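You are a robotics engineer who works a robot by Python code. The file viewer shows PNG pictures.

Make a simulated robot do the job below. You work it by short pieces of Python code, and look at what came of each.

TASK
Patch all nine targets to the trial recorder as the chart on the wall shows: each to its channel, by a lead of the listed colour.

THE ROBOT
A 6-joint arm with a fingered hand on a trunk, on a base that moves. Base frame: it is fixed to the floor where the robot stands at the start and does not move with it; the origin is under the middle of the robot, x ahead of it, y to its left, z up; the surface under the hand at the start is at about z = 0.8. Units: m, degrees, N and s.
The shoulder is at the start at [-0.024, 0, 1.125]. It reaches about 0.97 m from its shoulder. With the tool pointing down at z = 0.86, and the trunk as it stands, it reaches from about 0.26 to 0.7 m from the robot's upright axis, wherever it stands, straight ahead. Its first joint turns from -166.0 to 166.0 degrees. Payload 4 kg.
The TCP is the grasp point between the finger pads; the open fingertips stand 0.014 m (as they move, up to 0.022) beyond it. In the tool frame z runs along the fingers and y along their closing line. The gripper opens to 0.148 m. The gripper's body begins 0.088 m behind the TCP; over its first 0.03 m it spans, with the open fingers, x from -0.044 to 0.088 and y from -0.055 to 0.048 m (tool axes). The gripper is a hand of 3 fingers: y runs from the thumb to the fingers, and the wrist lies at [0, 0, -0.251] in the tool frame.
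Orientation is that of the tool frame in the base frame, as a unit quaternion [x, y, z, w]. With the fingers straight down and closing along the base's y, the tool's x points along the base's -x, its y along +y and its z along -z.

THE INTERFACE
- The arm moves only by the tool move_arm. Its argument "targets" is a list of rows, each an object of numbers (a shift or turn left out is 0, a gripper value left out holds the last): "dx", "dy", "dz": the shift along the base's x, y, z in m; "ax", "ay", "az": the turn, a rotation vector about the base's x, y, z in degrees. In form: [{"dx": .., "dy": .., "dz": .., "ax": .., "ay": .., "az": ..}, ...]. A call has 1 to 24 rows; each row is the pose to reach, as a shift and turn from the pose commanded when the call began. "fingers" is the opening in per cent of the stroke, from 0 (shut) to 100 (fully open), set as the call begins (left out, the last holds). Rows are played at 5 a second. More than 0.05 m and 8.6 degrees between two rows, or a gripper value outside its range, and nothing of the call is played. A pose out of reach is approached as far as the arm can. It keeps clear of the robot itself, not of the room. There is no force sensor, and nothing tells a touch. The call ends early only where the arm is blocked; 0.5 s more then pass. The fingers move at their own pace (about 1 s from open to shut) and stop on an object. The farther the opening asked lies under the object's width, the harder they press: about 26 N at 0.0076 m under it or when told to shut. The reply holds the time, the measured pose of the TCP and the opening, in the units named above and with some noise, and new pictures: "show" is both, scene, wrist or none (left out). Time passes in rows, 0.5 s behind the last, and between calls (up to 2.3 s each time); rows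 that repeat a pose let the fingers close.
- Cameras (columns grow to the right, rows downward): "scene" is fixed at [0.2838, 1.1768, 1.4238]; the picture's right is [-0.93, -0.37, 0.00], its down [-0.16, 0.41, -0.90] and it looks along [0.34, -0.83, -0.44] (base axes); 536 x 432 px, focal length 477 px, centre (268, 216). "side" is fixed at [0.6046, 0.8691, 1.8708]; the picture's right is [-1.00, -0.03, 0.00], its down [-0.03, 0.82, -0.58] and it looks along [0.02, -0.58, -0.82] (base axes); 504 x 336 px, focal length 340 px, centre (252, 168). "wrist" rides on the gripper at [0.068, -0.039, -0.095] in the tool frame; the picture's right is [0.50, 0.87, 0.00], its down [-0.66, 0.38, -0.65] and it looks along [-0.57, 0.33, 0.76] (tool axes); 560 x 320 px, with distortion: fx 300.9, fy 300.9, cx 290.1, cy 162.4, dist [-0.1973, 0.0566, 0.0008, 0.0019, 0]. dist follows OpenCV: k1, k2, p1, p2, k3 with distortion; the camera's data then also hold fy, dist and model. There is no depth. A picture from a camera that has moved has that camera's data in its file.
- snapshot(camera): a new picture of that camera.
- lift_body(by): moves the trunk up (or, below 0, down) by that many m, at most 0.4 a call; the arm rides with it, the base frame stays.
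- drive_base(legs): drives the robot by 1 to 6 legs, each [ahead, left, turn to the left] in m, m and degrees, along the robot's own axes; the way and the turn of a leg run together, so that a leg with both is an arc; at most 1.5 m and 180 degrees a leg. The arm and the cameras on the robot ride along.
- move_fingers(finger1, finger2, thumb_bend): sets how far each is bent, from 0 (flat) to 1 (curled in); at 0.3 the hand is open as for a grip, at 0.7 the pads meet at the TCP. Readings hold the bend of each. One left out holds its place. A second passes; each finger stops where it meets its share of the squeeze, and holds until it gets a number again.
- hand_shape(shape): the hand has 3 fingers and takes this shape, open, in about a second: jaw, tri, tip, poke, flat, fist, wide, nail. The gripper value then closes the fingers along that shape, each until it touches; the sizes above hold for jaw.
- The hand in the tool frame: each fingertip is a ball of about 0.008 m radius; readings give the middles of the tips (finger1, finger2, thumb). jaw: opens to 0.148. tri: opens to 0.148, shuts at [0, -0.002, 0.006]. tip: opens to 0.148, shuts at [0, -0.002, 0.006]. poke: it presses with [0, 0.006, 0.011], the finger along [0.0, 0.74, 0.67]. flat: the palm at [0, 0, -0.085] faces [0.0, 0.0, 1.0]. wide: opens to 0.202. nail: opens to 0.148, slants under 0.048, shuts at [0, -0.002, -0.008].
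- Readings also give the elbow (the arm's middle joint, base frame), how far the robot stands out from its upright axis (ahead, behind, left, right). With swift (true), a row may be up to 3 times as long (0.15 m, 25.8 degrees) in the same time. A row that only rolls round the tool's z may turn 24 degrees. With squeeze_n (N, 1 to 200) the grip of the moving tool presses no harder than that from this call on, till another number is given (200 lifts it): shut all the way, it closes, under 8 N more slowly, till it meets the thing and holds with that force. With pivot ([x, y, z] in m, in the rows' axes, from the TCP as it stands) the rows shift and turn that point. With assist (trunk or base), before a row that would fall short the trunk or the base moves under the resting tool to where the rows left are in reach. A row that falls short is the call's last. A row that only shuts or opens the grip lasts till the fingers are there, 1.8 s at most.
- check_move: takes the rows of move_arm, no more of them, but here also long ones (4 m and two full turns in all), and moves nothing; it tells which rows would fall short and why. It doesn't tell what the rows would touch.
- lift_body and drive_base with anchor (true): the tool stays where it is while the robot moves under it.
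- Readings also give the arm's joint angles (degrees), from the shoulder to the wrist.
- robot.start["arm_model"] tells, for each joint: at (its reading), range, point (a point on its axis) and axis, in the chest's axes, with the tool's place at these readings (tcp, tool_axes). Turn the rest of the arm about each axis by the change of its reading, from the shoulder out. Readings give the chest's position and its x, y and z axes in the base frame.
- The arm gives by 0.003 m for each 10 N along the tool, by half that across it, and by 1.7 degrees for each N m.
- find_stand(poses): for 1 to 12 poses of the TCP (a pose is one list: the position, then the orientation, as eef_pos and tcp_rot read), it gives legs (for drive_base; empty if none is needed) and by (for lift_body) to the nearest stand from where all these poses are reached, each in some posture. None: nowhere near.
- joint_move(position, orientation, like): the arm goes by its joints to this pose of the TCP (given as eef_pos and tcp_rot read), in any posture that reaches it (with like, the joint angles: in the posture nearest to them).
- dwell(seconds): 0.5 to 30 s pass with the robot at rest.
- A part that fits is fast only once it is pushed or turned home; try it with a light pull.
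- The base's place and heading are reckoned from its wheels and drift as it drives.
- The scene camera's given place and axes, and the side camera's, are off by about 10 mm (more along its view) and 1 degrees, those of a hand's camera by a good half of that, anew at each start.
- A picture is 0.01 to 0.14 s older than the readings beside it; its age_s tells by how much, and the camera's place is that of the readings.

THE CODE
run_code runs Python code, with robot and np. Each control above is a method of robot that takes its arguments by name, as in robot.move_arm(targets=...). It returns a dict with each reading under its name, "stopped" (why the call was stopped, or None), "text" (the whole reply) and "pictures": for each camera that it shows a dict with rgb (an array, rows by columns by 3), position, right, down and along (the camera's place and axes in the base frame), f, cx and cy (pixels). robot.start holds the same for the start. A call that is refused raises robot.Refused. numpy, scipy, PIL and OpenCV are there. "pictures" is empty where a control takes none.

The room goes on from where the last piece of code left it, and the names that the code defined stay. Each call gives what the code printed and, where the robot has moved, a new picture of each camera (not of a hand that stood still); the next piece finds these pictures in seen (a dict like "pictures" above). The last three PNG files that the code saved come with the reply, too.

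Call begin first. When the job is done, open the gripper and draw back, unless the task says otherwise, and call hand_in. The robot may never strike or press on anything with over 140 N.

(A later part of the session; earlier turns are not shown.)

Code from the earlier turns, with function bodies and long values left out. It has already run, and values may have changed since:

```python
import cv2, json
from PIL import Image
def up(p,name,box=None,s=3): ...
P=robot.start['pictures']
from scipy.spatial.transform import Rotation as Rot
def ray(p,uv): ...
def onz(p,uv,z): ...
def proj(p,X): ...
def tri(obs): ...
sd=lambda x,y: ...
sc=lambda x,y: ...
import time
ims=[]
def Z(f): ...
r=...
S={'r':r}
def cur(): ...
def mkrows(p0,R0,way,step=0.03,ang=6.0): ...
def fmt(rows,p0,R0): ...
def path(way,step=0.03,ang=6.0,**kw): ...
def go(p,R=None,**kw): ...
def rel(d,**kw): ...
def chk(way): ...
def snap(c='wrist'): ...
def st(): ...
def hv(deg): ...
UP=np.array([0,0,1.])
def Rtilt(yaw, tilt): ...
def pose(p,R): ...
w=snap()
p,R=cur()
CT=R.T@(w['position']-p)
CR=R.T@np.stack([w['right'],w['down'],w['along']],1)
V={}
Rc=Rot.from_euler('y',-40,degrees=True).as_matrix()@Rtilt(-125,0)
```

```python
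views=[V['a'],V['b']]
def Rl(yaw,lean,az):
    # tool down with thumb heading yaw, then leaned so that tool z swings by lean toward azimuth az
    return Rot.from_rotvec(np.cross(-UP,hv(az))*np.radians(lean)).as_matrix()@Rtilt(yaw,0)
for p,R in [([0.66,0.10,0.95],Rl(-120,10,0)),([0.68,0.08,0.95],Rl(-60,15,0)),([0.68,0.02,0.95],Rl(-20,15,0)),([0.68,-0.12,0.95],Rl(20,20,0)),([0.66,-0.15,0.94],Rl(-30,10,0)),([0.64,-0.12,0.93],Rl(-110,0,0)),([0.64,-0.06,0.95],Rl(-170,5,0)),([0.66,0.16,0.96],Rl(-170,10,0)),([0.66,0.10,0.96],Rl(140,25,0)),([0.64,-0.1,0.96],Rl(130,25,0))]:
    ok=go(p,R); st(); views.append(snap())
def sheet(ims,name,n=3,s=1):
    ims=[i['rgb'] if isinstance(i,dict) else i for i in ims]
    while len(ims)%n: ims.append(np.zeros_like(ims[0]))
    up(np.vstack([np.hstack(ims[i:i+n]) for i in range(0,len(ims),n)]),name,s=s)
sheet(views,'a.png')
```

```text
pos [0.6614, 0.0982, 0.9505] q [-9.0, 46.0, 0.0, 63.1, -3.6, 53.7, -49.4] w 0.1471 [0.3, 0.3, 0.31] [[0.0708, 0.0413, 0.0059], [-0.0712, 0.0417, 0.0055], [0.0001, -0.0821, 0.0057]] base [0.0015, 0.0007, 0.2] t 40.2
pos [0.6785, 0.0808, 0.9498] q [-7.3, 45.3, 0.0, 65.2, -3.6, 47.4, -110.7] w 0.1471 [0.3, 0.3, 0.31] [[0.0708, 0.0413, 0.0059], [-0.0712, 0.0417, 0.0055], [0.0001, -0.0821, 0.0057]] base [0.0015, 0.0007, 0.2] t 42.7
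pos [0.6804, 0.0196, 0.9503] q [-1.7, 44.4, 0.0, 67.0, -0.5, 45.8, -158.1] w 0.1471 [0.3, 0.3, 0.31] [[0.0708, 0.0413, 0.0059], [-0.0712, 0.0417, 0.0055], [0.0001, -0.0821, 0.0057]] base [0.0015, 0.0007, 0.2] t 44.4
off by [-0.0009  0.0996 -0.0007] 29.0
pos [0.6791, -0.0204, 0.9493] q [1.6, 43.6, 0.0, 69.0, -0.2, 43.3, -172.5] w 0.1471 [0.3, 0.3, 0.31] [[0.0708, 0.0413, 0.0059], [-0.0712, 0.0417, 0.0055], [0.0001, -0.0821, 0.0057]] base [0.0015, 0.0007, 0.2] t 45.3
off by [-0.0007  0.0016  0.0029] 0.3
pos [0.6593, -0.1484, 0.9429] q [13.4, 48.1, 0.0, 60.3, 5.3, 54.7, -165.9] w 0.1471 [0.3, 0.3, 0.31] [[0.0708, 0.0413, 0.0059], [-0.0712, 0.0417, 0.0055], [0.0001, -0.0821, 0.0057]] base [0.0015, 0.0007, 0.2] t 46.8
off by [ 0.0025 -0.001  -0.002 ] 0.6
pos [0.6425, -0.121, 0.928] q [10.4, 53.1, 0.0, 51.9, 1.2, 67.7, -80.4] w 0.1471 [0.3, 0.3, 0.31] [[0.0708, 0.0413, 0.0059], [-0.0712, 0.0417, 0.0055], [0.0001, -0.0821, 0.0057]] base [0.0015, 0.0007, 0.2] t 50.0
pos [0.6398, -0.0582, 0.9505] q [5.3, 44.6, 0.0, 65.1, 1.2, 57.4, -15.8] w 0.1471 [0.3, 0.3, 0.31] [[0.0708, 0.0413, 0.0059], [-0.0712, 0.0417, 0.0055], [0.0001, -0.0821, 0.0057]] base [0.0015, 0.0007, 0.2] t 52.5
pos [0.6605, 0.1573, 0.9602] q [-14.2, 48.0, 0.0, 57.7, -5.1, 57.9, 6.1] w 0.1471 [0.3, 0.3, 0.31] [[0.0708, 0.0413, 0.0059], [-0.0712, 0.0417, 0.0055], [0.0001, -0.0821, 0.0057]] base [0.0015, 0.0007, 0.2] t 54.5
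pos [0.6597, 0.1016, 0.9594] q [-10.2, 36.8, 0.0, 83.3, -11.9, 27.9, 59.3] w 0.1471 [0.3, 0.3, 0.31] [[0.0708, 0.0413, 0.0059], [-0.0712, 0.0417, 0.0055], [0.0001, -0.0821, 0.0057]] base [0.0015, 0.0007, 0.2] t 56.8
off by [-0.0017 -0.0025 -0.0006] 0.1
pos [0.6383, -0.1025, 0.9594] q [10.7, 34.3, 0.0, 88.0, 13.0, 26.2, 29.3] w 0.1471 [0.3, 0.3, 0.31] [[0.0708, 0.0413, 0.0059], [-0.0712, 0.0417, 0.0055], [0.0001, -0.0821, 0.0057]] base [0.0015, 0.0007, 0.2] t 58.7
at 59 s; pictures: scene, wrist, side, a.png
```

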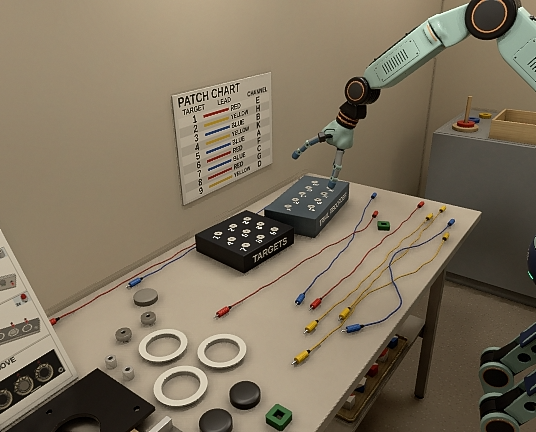

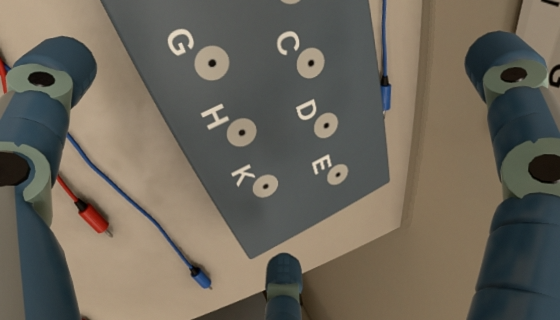

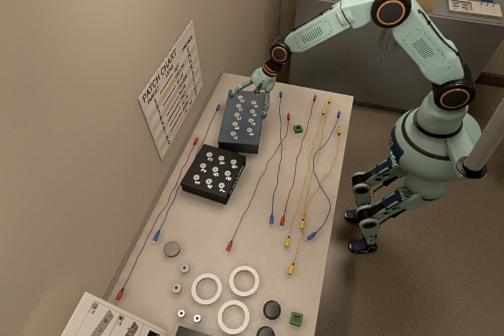

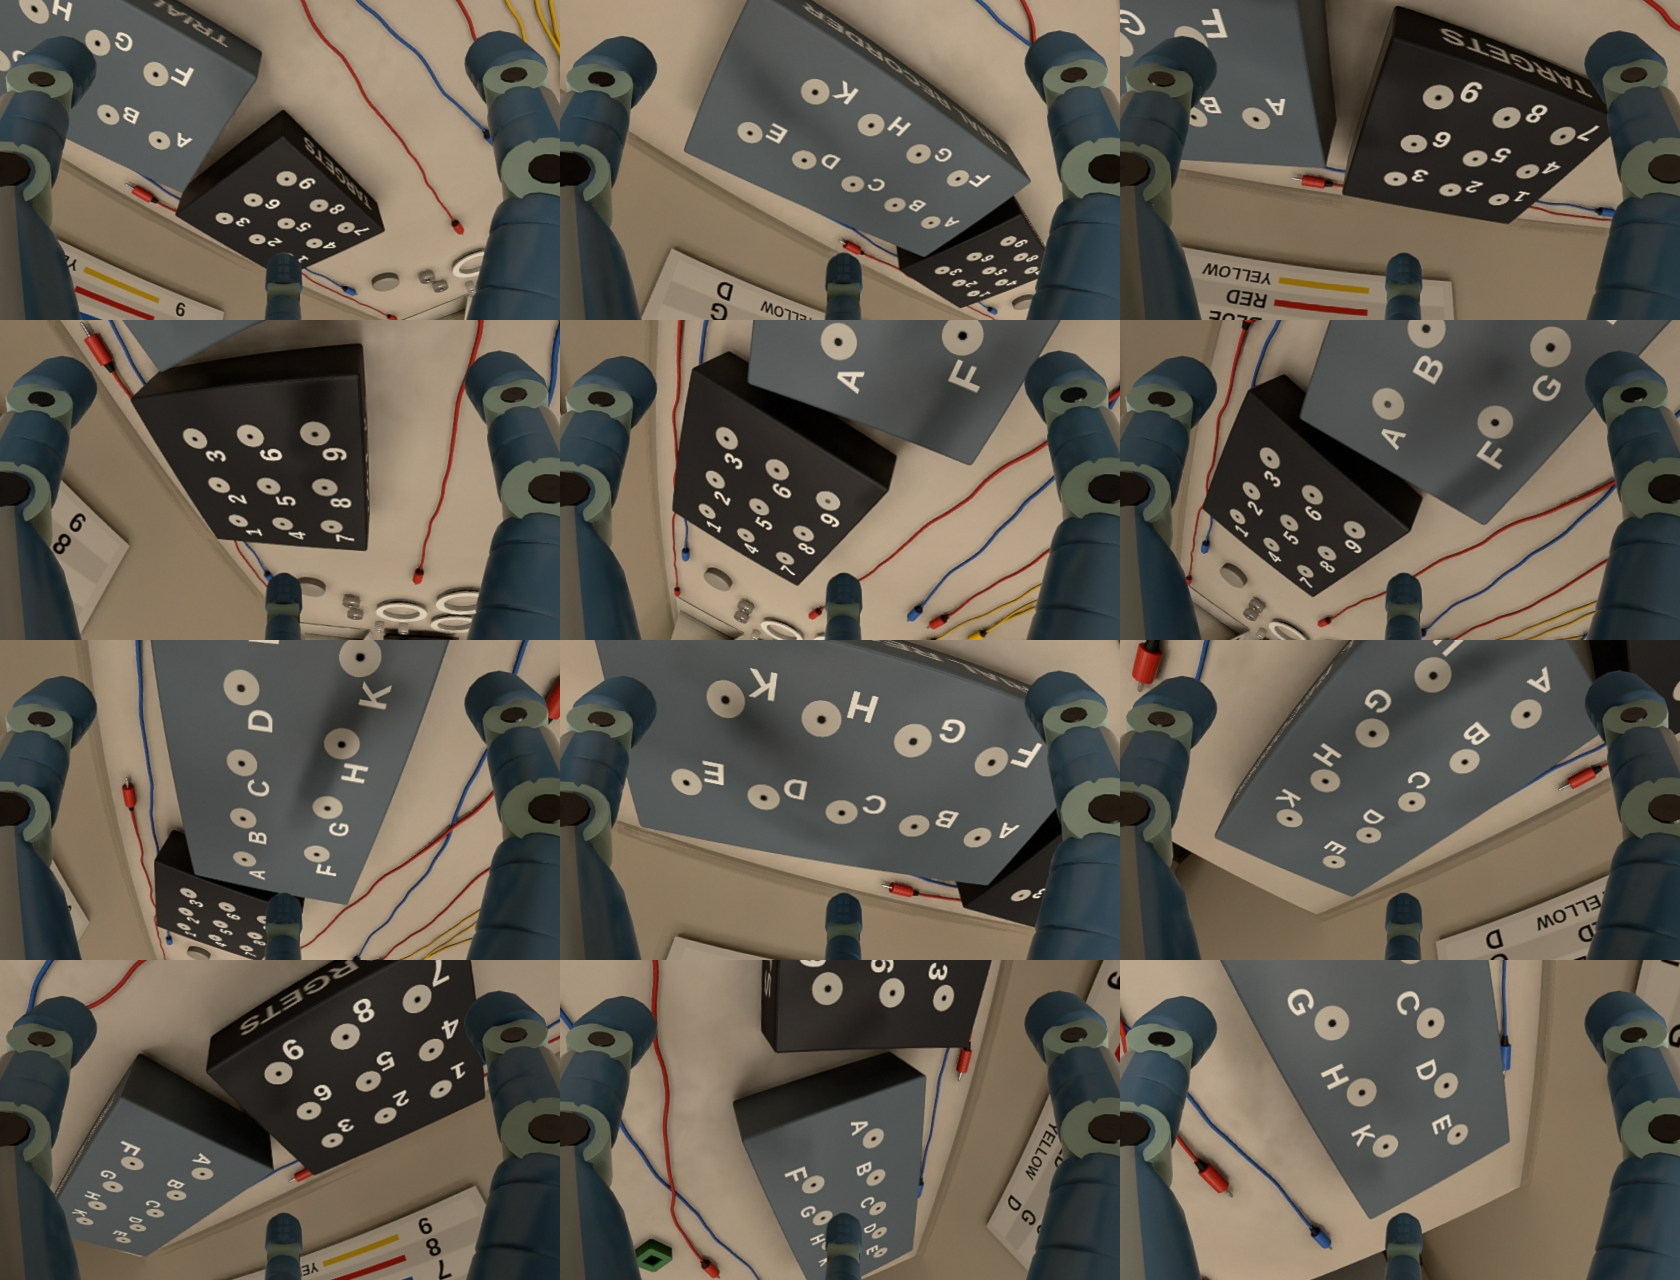

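```python
from scipy.optimize import least_squares
for v in views:
    p,R=v['tcp']; print(R.T@(v['position']-p), np.degrees(Rot.from_matrix((R.T@np.stack([v['right'],v['down'],v['along']],1))@CR.T).as_rotvec()))
def detect(v):
    im=v['rgb'].astype(np.float32); g=im[...,0]
    out=[]
    for th in (125,):
        m=(cv2.GaussianBlur(g,(0,0),0.5)>th).astype(np.uint8)
        cs,h=cv2.findContours(m,cv2.RETR_CCOMP,cv2.CHAIN_APPROX_NONE)
        for i,c in enumerate(cs):
            if h[0][i][3]>=0 or len(c)<20: continue
            A=cv2.contourArea(c)
            if A<80 or A>9000: continue
            (x,y),(a,b),an=cv2.fitEllipse(c)
            if abs(A/(np.pi*a*b/4)-1)>0.04: continue
            # dark centre
            r=max(2.5,0.22*max(a,b)); R_=int(r+2)
            xi,yi=int(round(x)),int(round(y))
            if xi<R_ or yi<R_ or xi>=g.shape[1]-R_ or yi>=g.shape[0]-R_: continue
            yy,xx=np.mgrid[yi-R_:yi+R_+1,xi-R_:xi+R_+1]
            ca,sa=np.cos(np.radians(an)),np.sin(np.radians(an))
            e=(((xx-x)*ca+(yy-y)*sa)/(a/2))**2+((-(xx-x)*sa+(yy-y)*ca)/(b/2))**2
            pa=g[yy,xx]; ring=(e>0.16)&(e<0.5)
            if ring.sum()<4: continue
            bg=np.median(pa[ring]); w_=np.clip(bg*0.85-pa,0,None)*(e<0.2)
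            if w_.max()<25 or pa[ring].min()<0.6*bg: continue
            out.append(((w_*xx).sum()/w_.sum(),(w_*yy).sum()/w_.sum(),max(a,b)))
    return np.array(out).reshape(-1,3)
G0={}
T1,T3,T7,T9=[np.array(x) for x in ([.8319,.1747,.818],[.7956,.0674,.818],[.7347,.2095,.82],[.6989,.1027,.82])]
for i in range(3):
    for j in range(3): G0[str(1+j+3*i)]=T1+(T3-T1)*j/2+(T7-T1)*i/2
A_,E_,F_,K_=[np.array(x) for x in ([.7063,-.0312,.831],[.6892,-.2426,.831],[.6413,-.0548,.831],[.6279,-.2077,.831])]
for i,k in enumerate('ABCDE'): G0[k]=A_+(E_-A_)*i/4
for i,k in enumerate('FGHK'): G0[k]=F_+(K_-F_)*i/3
for k,(a,b) in {'A':((318,281),(741,445)),'9':((573,357),(897,482)),'3':((448,437),(765,541)),'F':((311,149),(795,357))}.items():
    print(k,tri([(V['a'],np.array(a)/2),(V['b'],np.array(b)/2)]),G0[k])
ims=[]
for v in views:
    d=detect(v); im=v['rgb'].copy()
    for x,y,_ in d: cv2.circle(im,(int(x),int(y)),6,(0,255,0),1)
    for k,X in G0.items():
        u=proj(v,X)[0]
        if abs(u).max()<1000: cv2.putText(im,k,(int(u[0])-4,int(u[1])+4),0,0.4,(255,0,0),1)
    ims.append(im)
sheet(ims,'a.png')
```

```text
[ 0.0692 -0.0388 -0.0922] [ 0.2144 -0.0208 -0.2656]
[ 0.0684 -0.0392 -0.0932] [ 0.2901 -0.0321 -0.1605]
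[ 0.0701 -0.0392 -0.0936] [-0.0099 -0.0744 -0.1514]
[ 0.0687 -0.0393 -0.093 ] [-0.0891 -0.0925 -0.0736]
[ 0.0674 -0.0383 -0.0927] [ 0.0459 -0.0456 -0.2288]
[ 0.0671 -0.0393 -0.0934] [ 0.0912 -0.1527 -0.0666]
[ 0.0664 -0.0376 -0.0927] [-0.0057 -0.0778 -0.0111]
[ 0.0693 -0.0384 -0.0933] [ 0.0127 -0.194  -0.092 ]
[ 0.0681 -0.0401 -0.0943] [ 0.0114 -0.0236 -0.046 ]
[ 0.07   -0.0403 -0.0924] [ 0.0519 -0.0372  0.0322]
[ 0.0677 -0.04   -0.0938] [-0.0181  0.0346  0.0093]
[ 0.0665 -0.0389 -0.0939] [ 0.0979 -0.0558 -0.1686]
A (array([ 0.7115, -0.014 ,  0.8732]), [0.0007, 0.0007]) [ 0.7063 -0.0312  0.831 ]
9 (array([0.702 , 0.1182, 0.8629]), [0.0008, 0.0008]) [0.6984 0.1022 0.82  ]
3 (array([0.7964, 0.0851, 0.865 ]), [0.0008, 0.0008]) [0.7956 0.0674 0.818 ]
F (array([ 0.6474, -0.0346,  0.8725]), [0.0007, 0.0007]) [ 0.6413 -0.0548  0.831 ]
at 59 s; pictures: a.png
```

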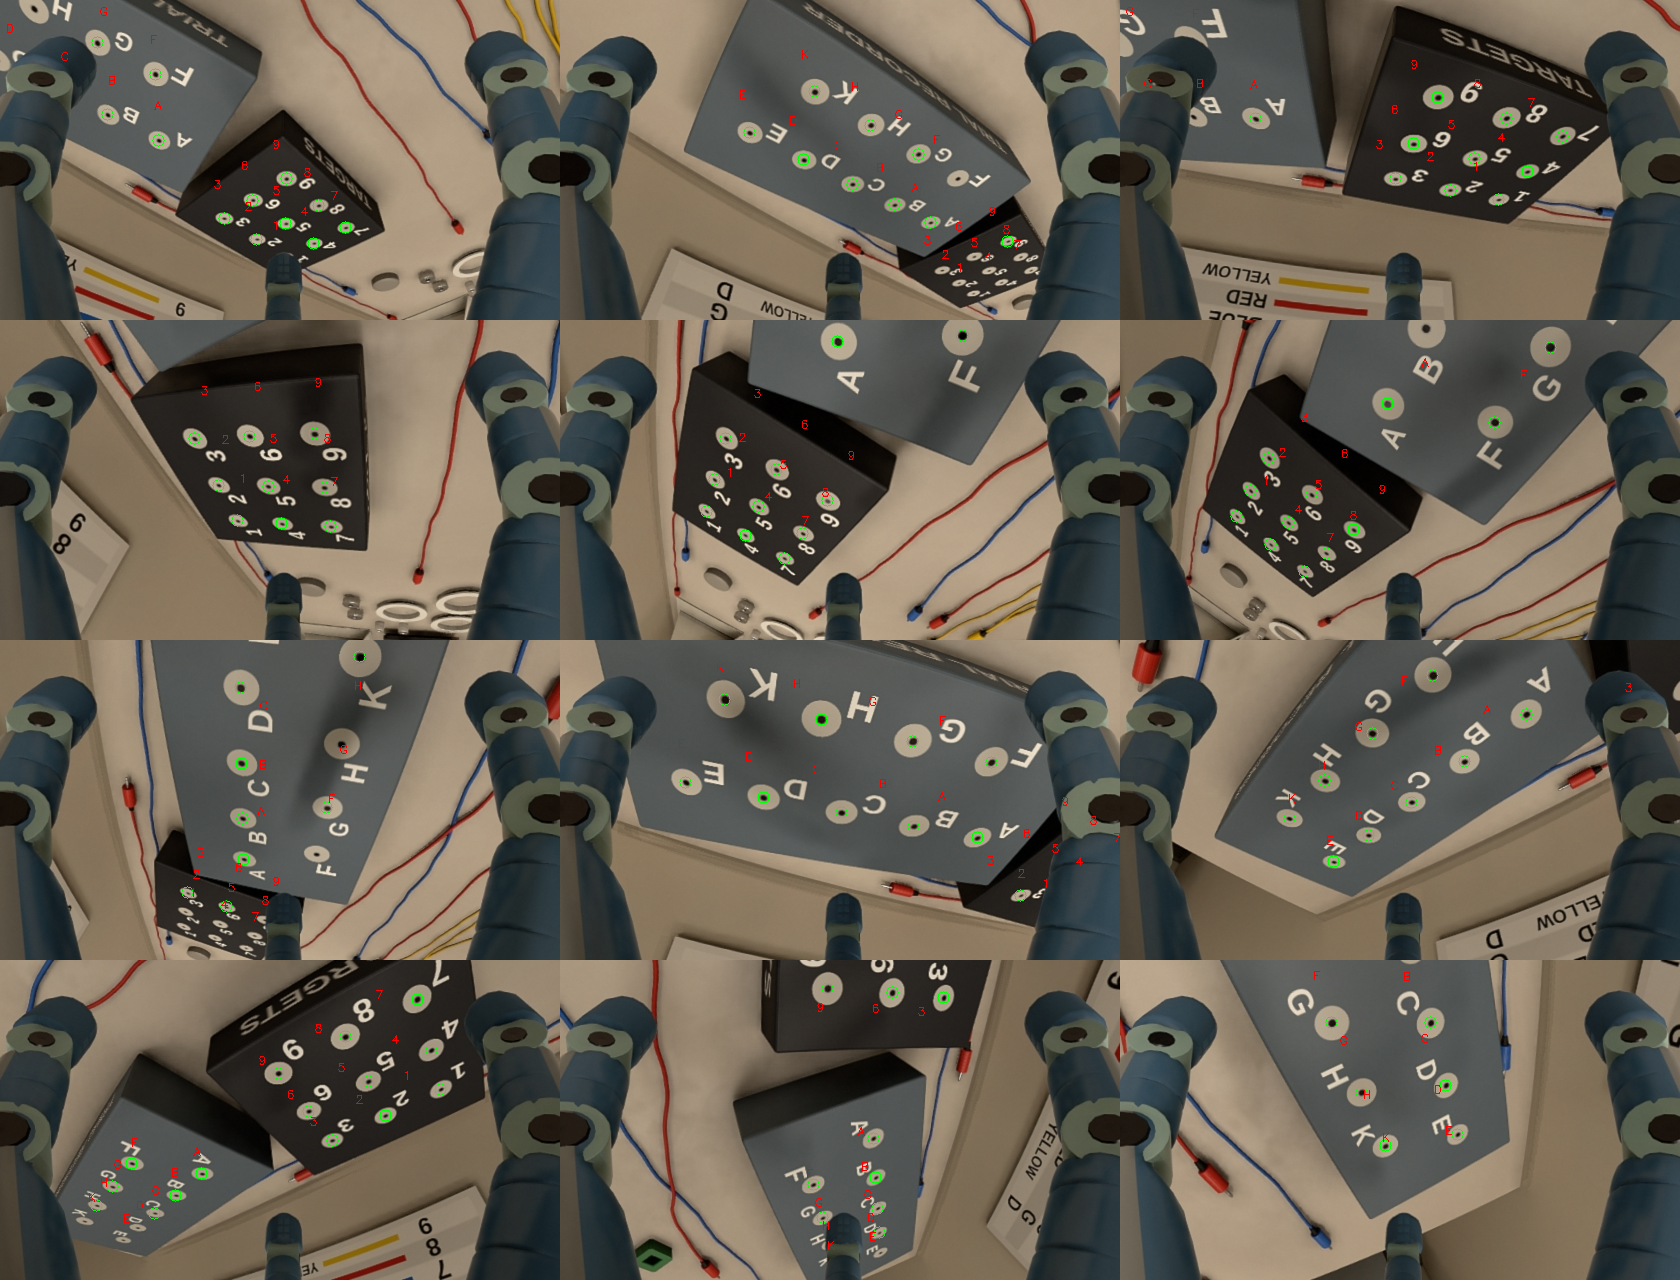

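```python
G1={k:X+np.array([0.003,0.017,0.04]) for k,X in G0.items()}
names=list(G1)
def camR(v): return np.stack([v['right'],v['down'],v['along']],1)
def corr(v,x,base='cam'):
    q=dict(v)
    if base=='cam': o,Rc=np.array(v['position']),camR(v)
    else:
        p,R=v['tcp']; o,Rc=p+R@CT,R@CR
    o=o+Rc@x[:3]; Rc=Rc@Rot.from_rotvec(x[3:6]).as_matrix()
    q['position'],q['right'],q['down'],q['along']=o,Rc[:,0],Rc[:,1],Rc[:,2]
    return q
dets=[detect(v) for v in views]
def match(G,x,th):
    obs=[]
    for i,v in enumerate(views):
        q=corr(v,x)
        for d in dets[i]:
            best=min(names,key=lambda k:np.linalg.norm(onz(q,d[:2],G[k][2])-G[k]))
            if np.linalg.norm(onz(q,d[:2],G[best][2])-G[best])<th: obs.append((i,best,d[:2]))
    return obs
x=np.zeros(6);G=G1
for base in ['tcp','cam','cam']:
    obs=match(G,np.zeros(6) if base=='tcp' else x*0,0.022)
    def res(z):
        qs=[corr(v,z[:6],base) for v in views]; X=z[6:].reshape(-1,3)
        return np.concatenate([proj(qs[i],X[names.index(k)])[0]-u for i,k,u in obs])
    s=least_squares(res,np.r_[np.zeros(6),np.array([G[k] for k in names]).ravel()],loss='soft_l1',x_scale=0.01)
    x=s.x[:6];G={k:s.x[6:].reshape(-1,3)[i] for i,k in enumerate(names)}
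    print(base,len(obs),x[:3],np.degrees(x[3:]),np.sqrt(np.mean(s.fun**2)),np.abs(s.fun).max())
for k in names: print(k,G[k])
rr=s.fun.reshape(-1,2)
for i in range(len(views)): print(i,np.mean([rr[j] for j,o in enumerate(obs) if o[0]==i],0))
```

```text
tcp 120 [ 0.0016 -0.0036  0.0113] [0.4764 0.0785 0.4698] 0.47348433058862394 1.4180367314345403
cam 108 [ 0.0037 -0.0035  0.0085] [0.1895 0.2623 0.3744] 0.5896028574320946 2.3224555344892153
cam 116 [ 0.0039 -0.0036  0.0085] [0.1682 0.2306 0.3581] 0.5802963354825655 2.353083058691162
1 [0.8332 0.1963 0.8549]
2 [0.815  0.1433 0.8547]
3 [0.7962 0.0903 0.8551]
4 [0.786  0.2128 0.8549]
5 [0.7677 0.1599 0.8546]
6 [0.7492 0.1068 0.8546]
7 [0.7387 0.2293 0.8549]
8 [0.7203 0.1764 0.8546]
9 [0.702  0.1234 0.8544]
A [ 0.7101 -0.0088  0.8649]
B [ 0.7051 -0.0603  0.8652]
C [ 0.7002 -0.1123  0.8655]
D [ 0.6954 -0.164   0.8657]
E [ 0.691  -0.2161  0.8654]
F [ 0.646  -0.0291  0.8646]
G [ 0.6411 -0.081   0.865 ]
H [ 0.6363 -0.1328  0.865 ]
K [ 0.6316 -0.1842  0.8654]
0 [-0.0453  0.0052]
1 [1.0045 0.5091]
2 [-0.2139 -0.0845]
3 [-0.0938  0.2213]
4 [0.0663 0.1167]
5 [0.4366 0.2425]
6 [ 0.0811 -0.3617]
7 [-1.838 -0.304]
8 [0.1312 0.1152]
9 [0.0832 0.1551]
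10 [-0.1631 -0.1423]
11 [ 0.1443 -1.6457]
at 59 s; pictures: none, as the robot has not moved
```

```python
CT=np.array([0.068,-0.039,-0.0932]); 
CT=np.mean([v['tcp'][1].T@(v['position']-v['tcp'][0]) for v in views],0)
CR=Rot.from_matrix([v['tcp'][1].T@camR(v) for v in views]).mean().as_matrix()
def toolpose(v,wt=0.4):
    p,R=v['tcp']; R2=camR(v)@CR.T; p2=np.array(v.get('pos0',v['position']))-R2@CT
    Rm=Rot.from_matrix([R,R2]).mean([1-wt,wt]).as_matrix()
    return p*(1-wt)+p2*wt,Rm
def corr(v,x,wt=0.4):
    q=dict(v); p,R=toolpose(v,wt); o,Rc=p+R@CT,R@CR
    o=o+Rc@x[:3]; Rc=Rc@Rot.from_rotvec(x[3:6]).as_matrix()
    q['position'],q['right'],q['down'],q['along']=o,Rc[:,0],Rc[:,1],Rc[:,2]; q['tool']=(p,R)
    return q
obs=match(G,x,0.015)
for wt in [0,0.2,0.4,0.6,1]:
    def res(z):
        qs=[corr(v,z[:6],wt) for v in views]; X=z[6:].reshape(-1,3)
        return np.concatenate([proj(qs[i],X[names.index(k)])[0]-u for i,k,u in obs])
    s=least_squares(res,np.r_[np.zeros(6),np.array([G[k] for k in names]).ravel()],loss='soft_l1',x_scale=0.01)
    print(wt,len(obs),s.x[:3],np.degrees(s.x[3:6]),np.sqrt(np.mean(s.fun**2)),s.x[6:9])
    if wt==0.4: XC=s.x[:6].copy();G={k:s.x[6:].reshape(-1,3)[i] for i,k in enumerate(names)}
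print(CT+CR@XC[:3])
def wsnap(): return corr(snap(),XC)
pv=[]
for p,R in [([0.52,0.34,0.90],Rtilt(-170,0)),([0.52,0.36,0.87],Rtilt(-110,0)),([0.52,0.36,0.87],Rtilt(-50,0))]:
    go(p,R); pv.append(wsnap())
for v,n in zip(pv,'abc'): up(v,n+'.png',s=2)
```

```text
0 120 [ 0.0038 -0.0037  0.0112] [0.5044 0.0731 0.6005] 0.4735287060293562 [0.8351 0.1939 0.8527]
0.2 120 [ 0.0038 -0.0037  0.0107] [0.4346 0.1133 0.558 ] 0.39349861648045803 [0.8348 0.1944 0.853 ]
0.4 120 [ 0.0038 -0.0037  0.0102] [0.3672 0.148  0.512 ] 0.36135136802192835 [0.8345 0.1949 0.8535]
0.6 120 [ 0.0038 -0.0036  0.0096] [0.3028 0.179  0.4628] 0.3891772963193478 [0.8341 0.1954 0.8539]
1 120 [ 0.0039 -0.0035  0.0085] [0.1777 0.2366 0.3621] 0.5763509636622404 [0.8335 0.1963 0.8548]
[ 0.0668 -0.0339 -0.0831]
at 67 s; pictures: scene, wrist, side, a.png, b.png, c.png
```

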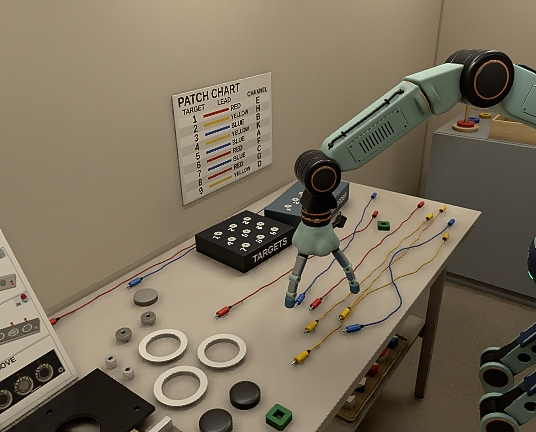

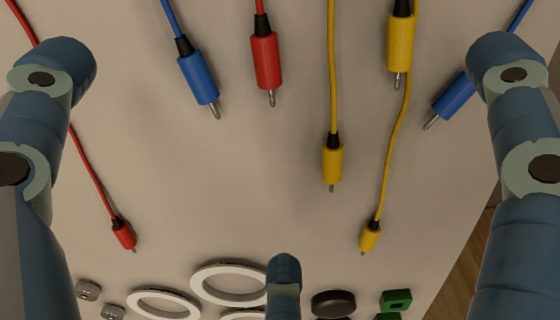

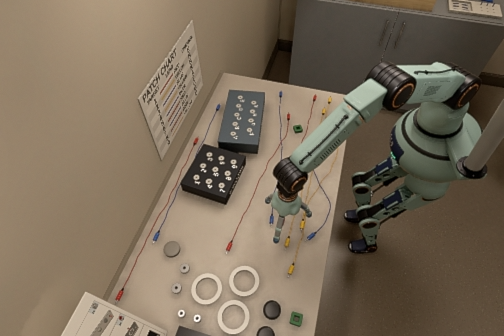

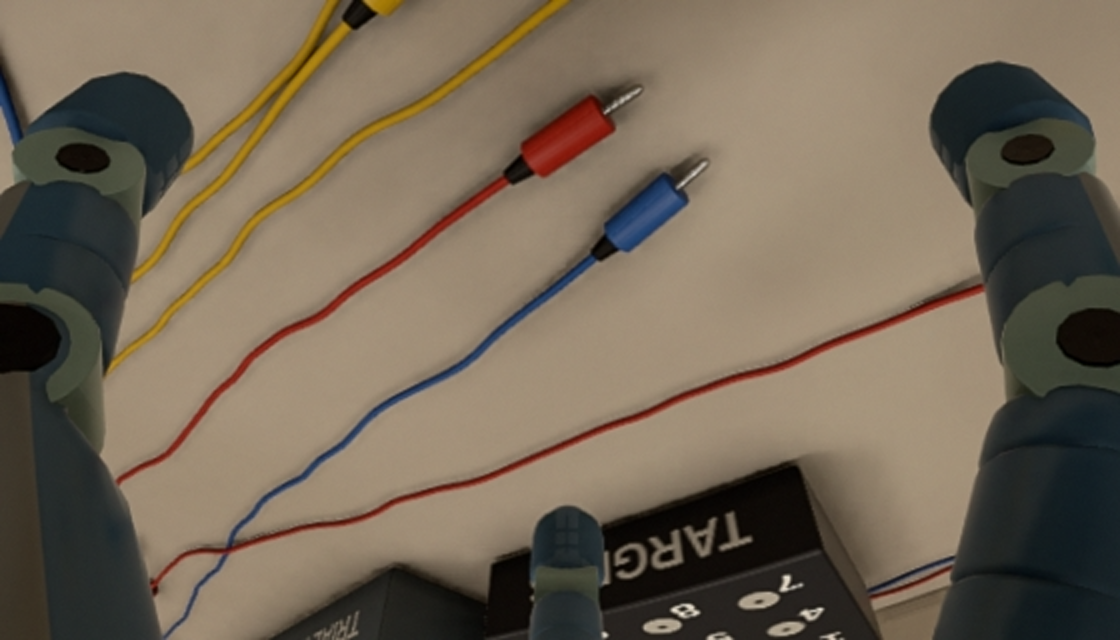

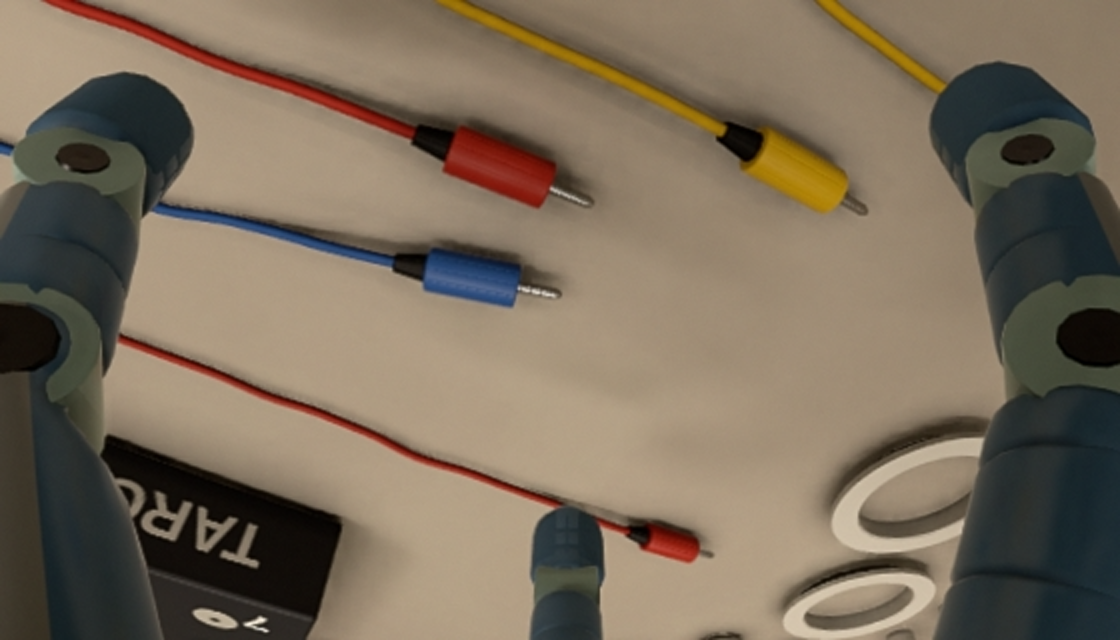

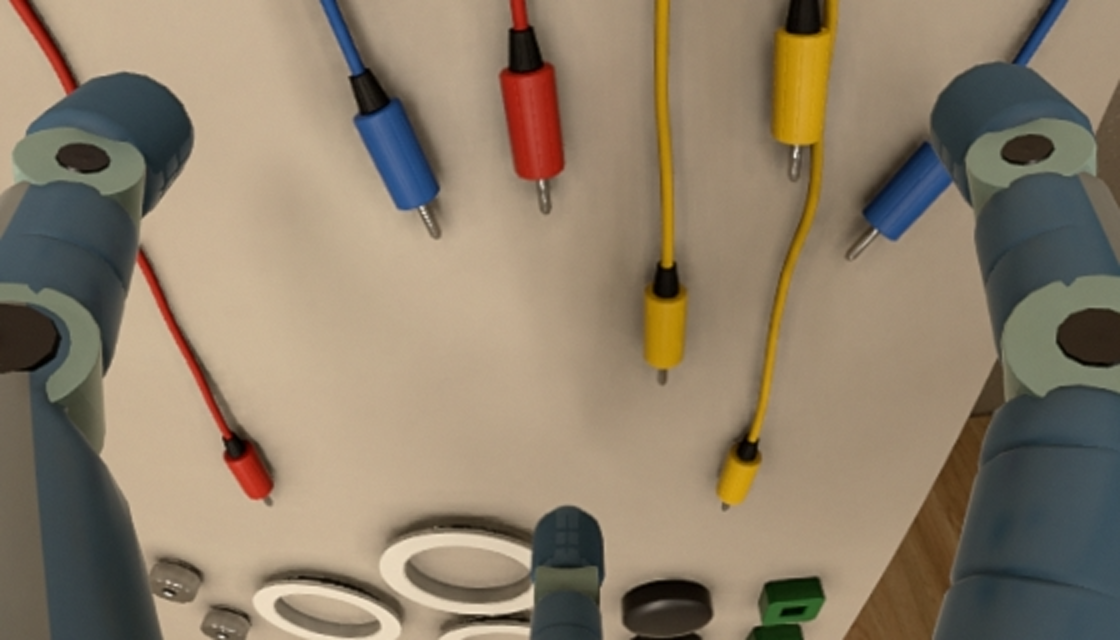

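```python
def T3v(*uv): return tri([(v,(np.array(u)-0.5)/2) for v,u in zip(pv,uv) if u is not None])
rt=T3v((642,88),(593,204),(546,213)); rb=T3v((506,180),(415,134),(521,30))
bt=T3v((708,160),(561,294),(437,238)); bb=T3v((594,256),(393,263),(358,73))
print(rt,rb,bt,bb,np.linalg.norm(rt[0]-rb[0]),np.linalg.norm(bt[0]-bb[0]))
z=(rt[0][2]+rb[0][2]+bt[0][2]+bb[0][2])/4; print(z)
f=lambda u:onz(pv[1],(np.array(u)-0.5)/2,z)
pts=[f(u) for u in [(393,263),(427,270),(517,285),(561,294)]]
print([np.linalg.norm(p-pts[-1]) for p in pts])
f=lambda u:onz(pv[2],(np.array(u)-0.5)/2,z)
print(np.linalg.norm(f((505,110))-f((558,104))),np.linalg.norm(f((538,195))-f((550,194))),np.linalg.norm(f((655,100))-f((669,100))))
up(pv[1],'a.png',(190,50,310,160),8)
```

```text
(array([0.5281, 0.3689, 0.8045]), [0.0004, 0.0005, 0.0003]) (array([0.514 , 0.3193, 0.807 ]), [0.0006, 0.0008, 0.0004]) (array([0.5609, 0.365 , 0.8044]), [0.0003, 0.0004, 0.0001]) (array([0.556 , 0.3134, 0.8063]), [0.0003, 0.0004, 0.0002]) 0.05163288400355866 0.05186934549204028
0.8055625624539056
[np.float64(0.051860103039300026), np.float64(0.04139195148212004), np.float64(0.013784056110670285), np.float64(0.0)]
0.013494758116402918 0.0033163985183520704 0.0035387122076299435
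at 67 s; pictures: a.png
```

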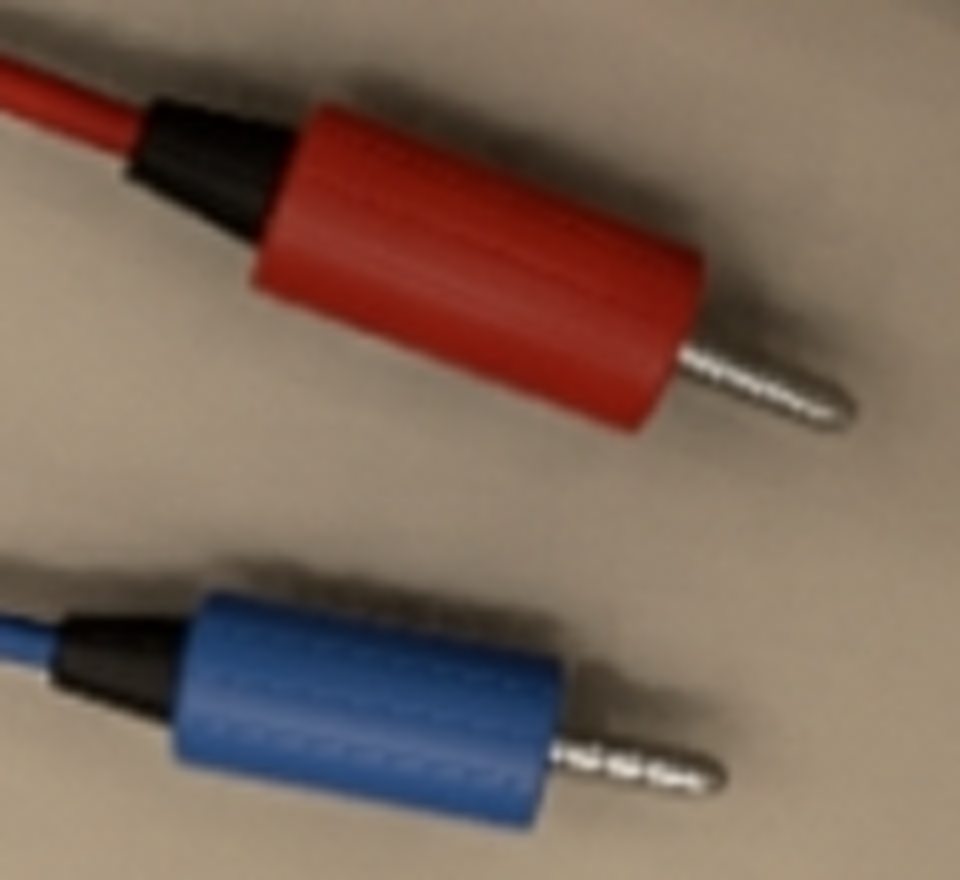

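```python
go([0.50,0.30,0.98],Rtilt(-60,0))
def mf(**k):
    r=robot.move_fingers(**k); S['r']=r; return r
ims=[]
for sh in ['jaw']:
  for k in [dict(finger1=0.6,finger2=0.6,thumb_bend=0.0),dict(thumb_bend=0.5),dict(thumb_bend=0.7),dict(thumb_bend=0.8),dict(thumb_bend=0.9),dict(thumb_bend=1.0),dict(finger1=0.66,finger2=0.66),dict(finger1=0.75,finger2=0.75),dict(finger1=0.85,finger2=0.85)]:
    r=mf(**k); print(k,r['bend'],r['fingertips'],r['width'])
    a=snap('scene'); u=proj(a,cur()[0])[0].astype(int)
    a=cv2.resize(a['rgb'][u[1]-75:u[1]+25,u[0]-45:u[0]+45],(288,320),interpolation=cv2.INTER_CUBIC)
    ims.append(np.hstack([a,snap()['rgb']]))
sheet(ims,'a.png',2)
print(r['text'])
```

```text
off by [-0.0002 -0.0031  0.001 ] 0.3
{'finger1': 0.6, 'finger2': 0.6, 'thumb_bend': 0.0} [0.58, 0.58, 0.0] [[0.0252, 0.0157, 0.0078], [-0.0261, 0.0148, 0.0084], [-0.0003, -0.1106, -0.0158]] 0.116
{'thumb_bend': 0.5} [0.59, 0.6, 0.5] [[0.0236, 0.0144, 0.0057], [-0.0229, 0.0131, 0.006], [-0.0004, -0.0496, 0.0078]] 0.0532
{'thumb_bend': 0.7} [0.59, 0.6, 0.7] [[0.0236, 0.0144, 0.0057], [-0.0229, 0.0131, 0.006], [0.0004, -0.008, 0.0059]] 0.0171
{'thumb_bend': 0.8} [0.59, 0.6, 0.84] [[0.0236, 0.0144, 0.0057], [-0.0229, 0.0131, 0.006], [0.0004, 0.01, -0.0095]] 0.0136
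{'thumb_bend': 0.9} [0.59, 0.6, 0.91] [[0.0236, 0.0144, 0.0057], [-0.0229, 0.0131, 0.006], [0.0004, 0.0213, -0.0241]] 0.0241
{'thumb_bend': 1.0} [0.59, 0.6, 0.99] [[0.0236, 0.0144, 0.0057], [-0.0229, 0.0131, 0.006], [0.0001, 0.028, -0.0384]] 0.0377
{'finger1': 0.66, 'finger2': 0.66} [0.66, 0.66, 1.0] [[0.0136, 0.0082, 0.0061], [-0.0139, 0.0084, 0.0061], [0.0001, 0.028, -0.0384]] 0.0355
{'finger1': 0.75, 'finger2': 0.75} [0.72, 0.72, 1.0] [[0.0059, 0.0015, 0.0024], [-0.0068, 0.0002, 0.0011], [-0.0004, 0.0281, -0.0407]] 0.0362
{'finger1': 0.85, 'finger2': 0.85} [0.74, 0.74, 1.0] [[0.0055, -0.0041, -0.0009], [-0.0051, -0.0037, -0.0012], [0.0, 0.0283, -0.0413]] 0.036
clock: 79.4
eef_pos: [0.4991, 0.2989, 0.9804]
tcp_rot: [-0.261, 0.965, -0.001, 0.001]
width: 0.036
shape: fingers
bend: [0.74, 0.74, 1.0]
fingertips: [[0.0055, -0.0041, -0.0009], [-0.0051, -0.0037, -0.0012], [0.0, 0.0283, -0.0413]]
joint angles: [-30.6, 36.6, 0.0, 77.1, -4.6, 59.7, -87.6]
elbow: [0.2295, 0.1291, 1.3731]
trunk travel left (down, up): [-0.275, 0.042]
robot x, y, heading: [0.0015, 0.0007, 0.2]
stands out: [0.555, 0.278, 0.353, 0.26]
chest position: [-0.0535, -0.0003, 1.1293]
chest axes: [[0.9912, 0.0, -0.1322], [0.0, 1.0, 0.0], [0.1322, 0.0, 0.9912]]
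at 79 s; pictures: scene, wrist, side, a.png
```

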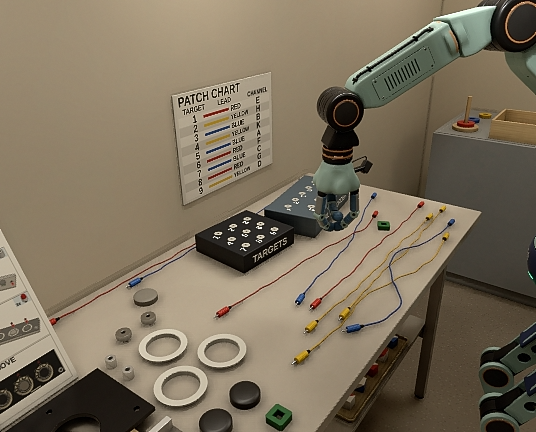

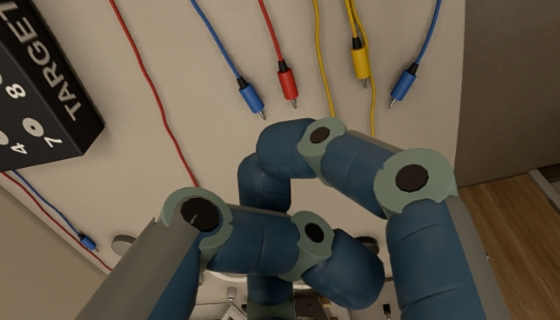

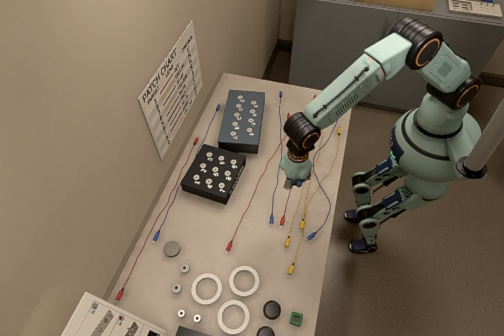

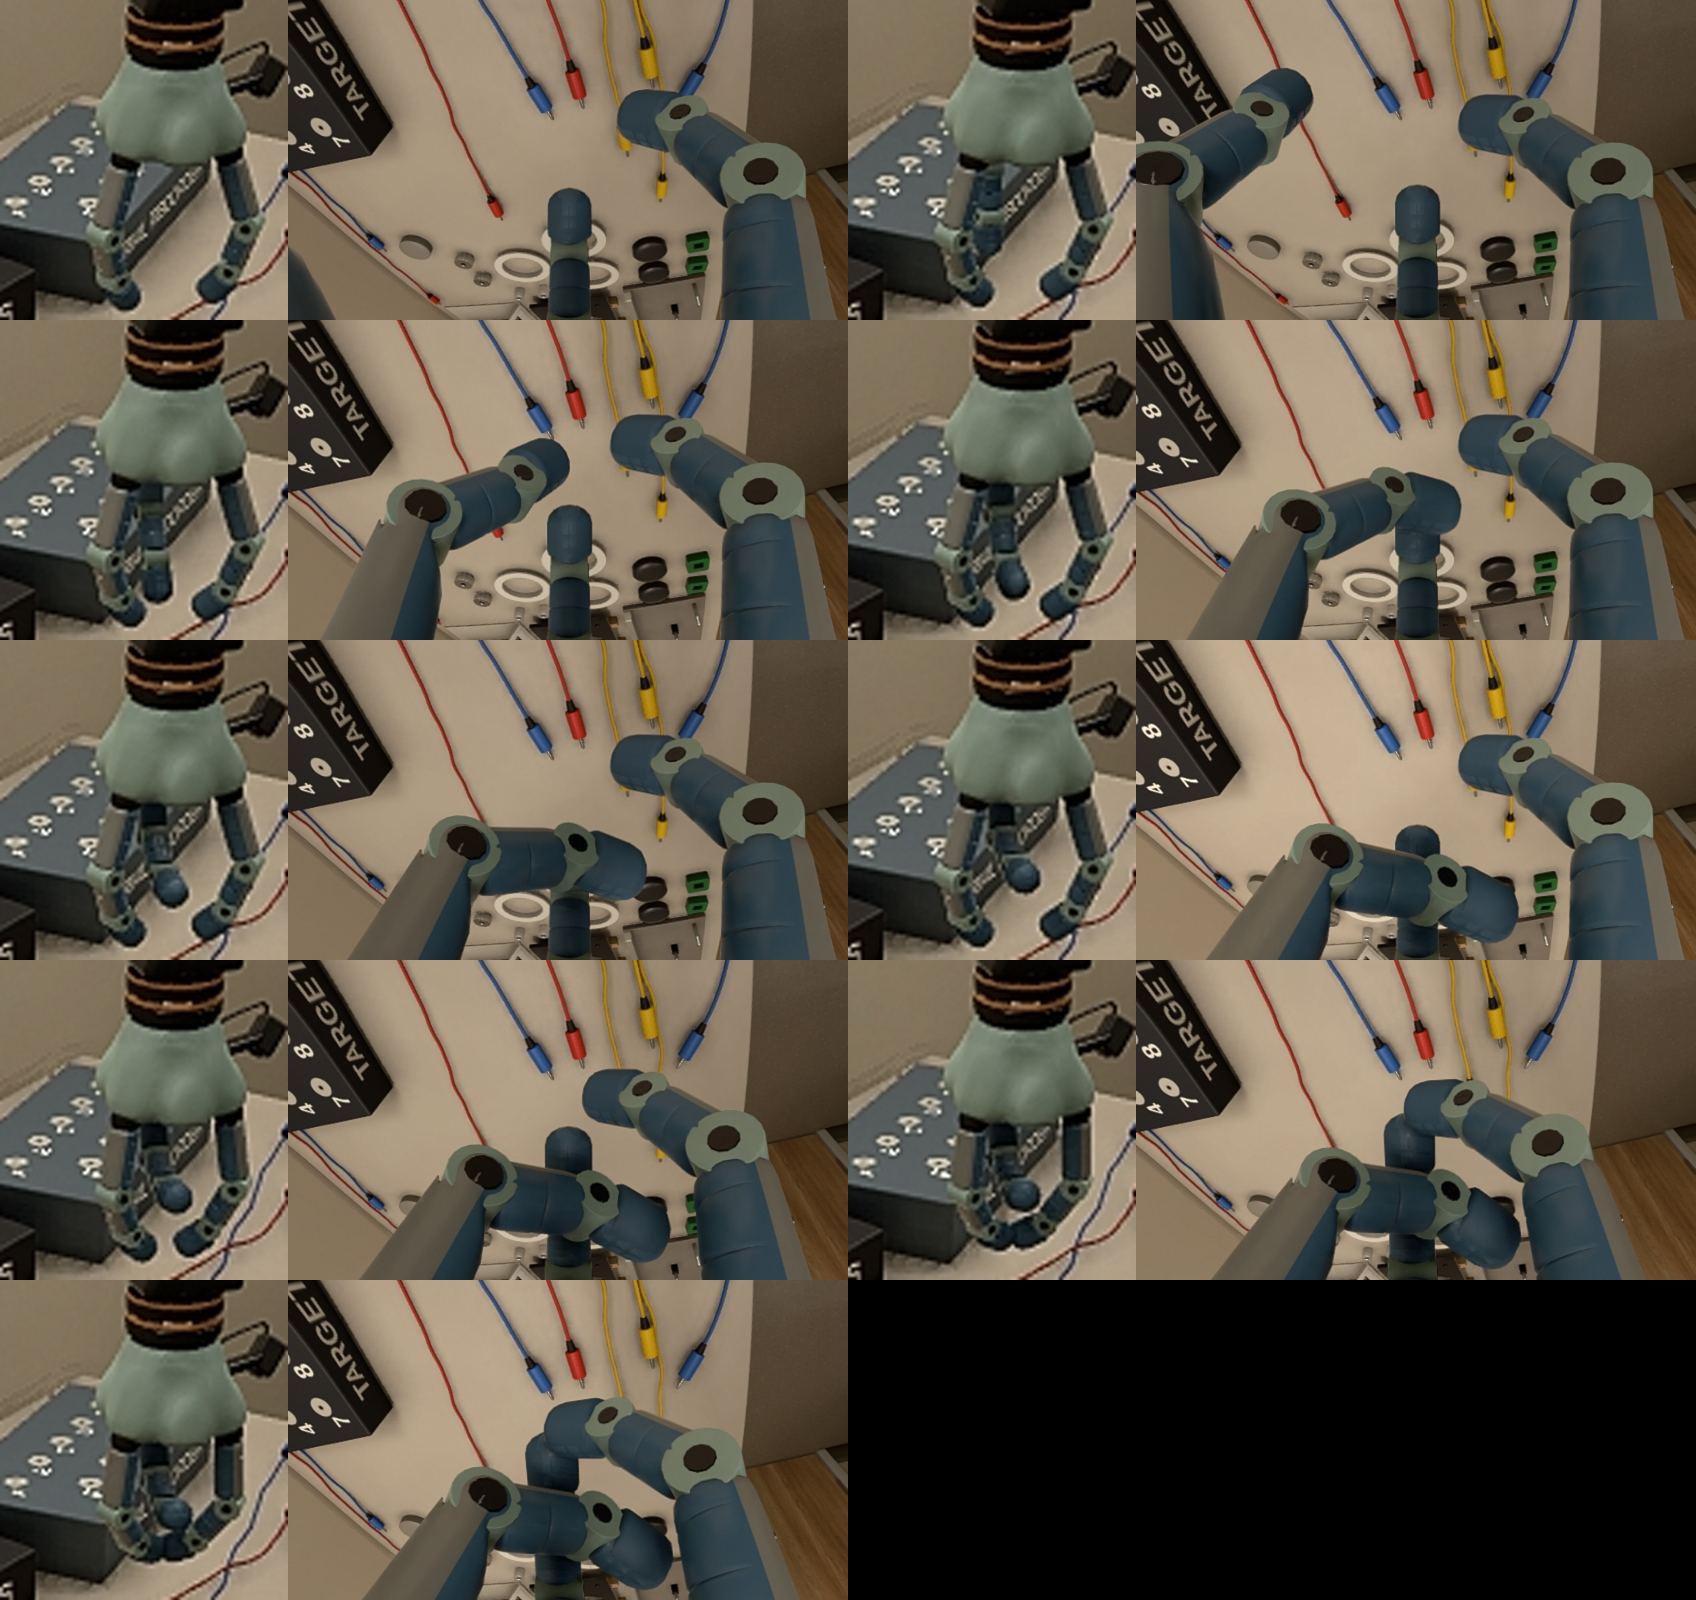

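```python
AM=robot.start['arm_model']; JI=[0,1,3,4,5,6]
Q0=np.array(AM['at'])[JI]; QR=np.array(AM['range'])[JI]; JP=np.array(AM['point'])[JI]; JA=np.array(AM['axis'])[JI]; JA/=np.linalg.norm(JA,axis=1)[:,None]
TA=Rot.from_matrix(np.array(AM['tool_axes']).T).as_matrix(); TP=np.array(AM['tcp'])
def chest():
    r=S['r']; return np.array(r['chest position']),np.array(r['chest axes']).T
def rodr(a,t):
    K=np.array([[0,-a[2],a[1]],[a[2],0,-a[0]],[-a[1],a[0],0]]); return np.eye(3)+np.sin(t)*K+(1-np.cos(t))*K@K
def fk(q,ch=None,full=False):
    cp,cR=ch or chest(); R=cR.copy(); t=cp.copy(); ps=[];ax=[]
    for i in range(6):
        ps.append(R@JP[i]+t); ax.append(R@JA[i])
        Ri=rodr(JA[i],np.radians(q[i]-Q0[i])); t=t+R@(JP[i]-Ri@JP[i]); R=R@Ri
    if full: return R@TP+t,R@TA,np.array(ps),np.array(ax)
    return R@TP+t,R@TA
def qnow(): return np.array(S['r']['joint angles'])[JI]
def ik(p,R,q0=None,ch=None,it=60,lim=True):
    q=np.array(qnow() if q0 is None else q0,float); ch=ch or chest()
    for _ in range(it):
        pp,RR,ps,ax=fk(q,ch,True)
        e=np.r_[p-pp,0.3*Rot.from_matrix(R@RR.T).as_rotvec()]
        if np.linalg.norm(e)<1e-5: break
        J=np.vstack([np.cross(ax,pp-ps).T,0.3*ax.T])
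        dq=J.T@np.linalg.solve(J@J.T+1e-4*np.eye(6),e); dq*=min(1,0.4/np.abs(dq).max())
        q=q+np.degrees(dq)
        if lim: q=np.clip(q,QR[:,0],QR[:,1])
    return q,np.linalg.norm(e)
for v in views[:3]: pass
print(fk(qnow()),cur())
S['r']=robot.hand_shape(shape='jaw')
S['r']=robot.move_arm(targets=Z(2),fingers=20)
path([([0.35,0.45,1.1],Rtilt(-30,0)),([-0.08,0.5,1.1],Rtilt(0,0))],step=0.045,ang=8)
print(S['r']['text'])
```

```text
(array([0.4995, 0.2976, 0.9803]), array([[-0.8634, -0.5045,  0.0028],
       [-0.5045,  0.8634, -0.0006],
       [-0.0022, -0.0019, -1.    ]])) (array([0.4991, 0.2989, 0.9804]), array([[-0.8637, -0.5041,  0.0025],
       [-0.5041,  0.8637, -0.0014],
       [-0.0014, -0.0025, -1.    ]]))
off by [ 0.2019 -0.0211  0.0021] 14.7
clock: 86.0
eef_pos: [0.1219, 0.4789, 1.1021]
tcp_rot: [-0.611, 0.792, -0.002, -0.001]
width: 0.031
shape: jaw
bend: [0.62, 0.62, 0.62]
fingertips: [[0.0198, 0.0103, 0.0052], [-0.0197, 0.0109, 0.0059], [-0.0006, -0.0235, 0.0063]]
joint angles: [-76.3, 19.1, 0.0, 93.3, -8.1, 66.2, -85.8]
elbow: [0.0596, 0.1549, 1.4598]
out of reach, approached as far as the arm can: row 12 (row 12: the arm would meet the robot's body; short by 0.032 m and 2.0 degrees)
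joints allow a turn about the tool's z of: [250.0, -80.0]
trunk travel left (down, up): [-0.275, 0.042]
robot x, y, heading: [0.0015, 0.0007, 0.2]
stands out: [0.26, 0.278, 0.542, 0.26]
chest position: [-0.0537, -0.0002, 1.1293]
chest axes: [[0.9912, 0.0, -0.132], [0.0, 1.0, -0.0001], [0.132, 0.0001, 0.9912]]
at 86 s; pictures: scene, wrist, side
```

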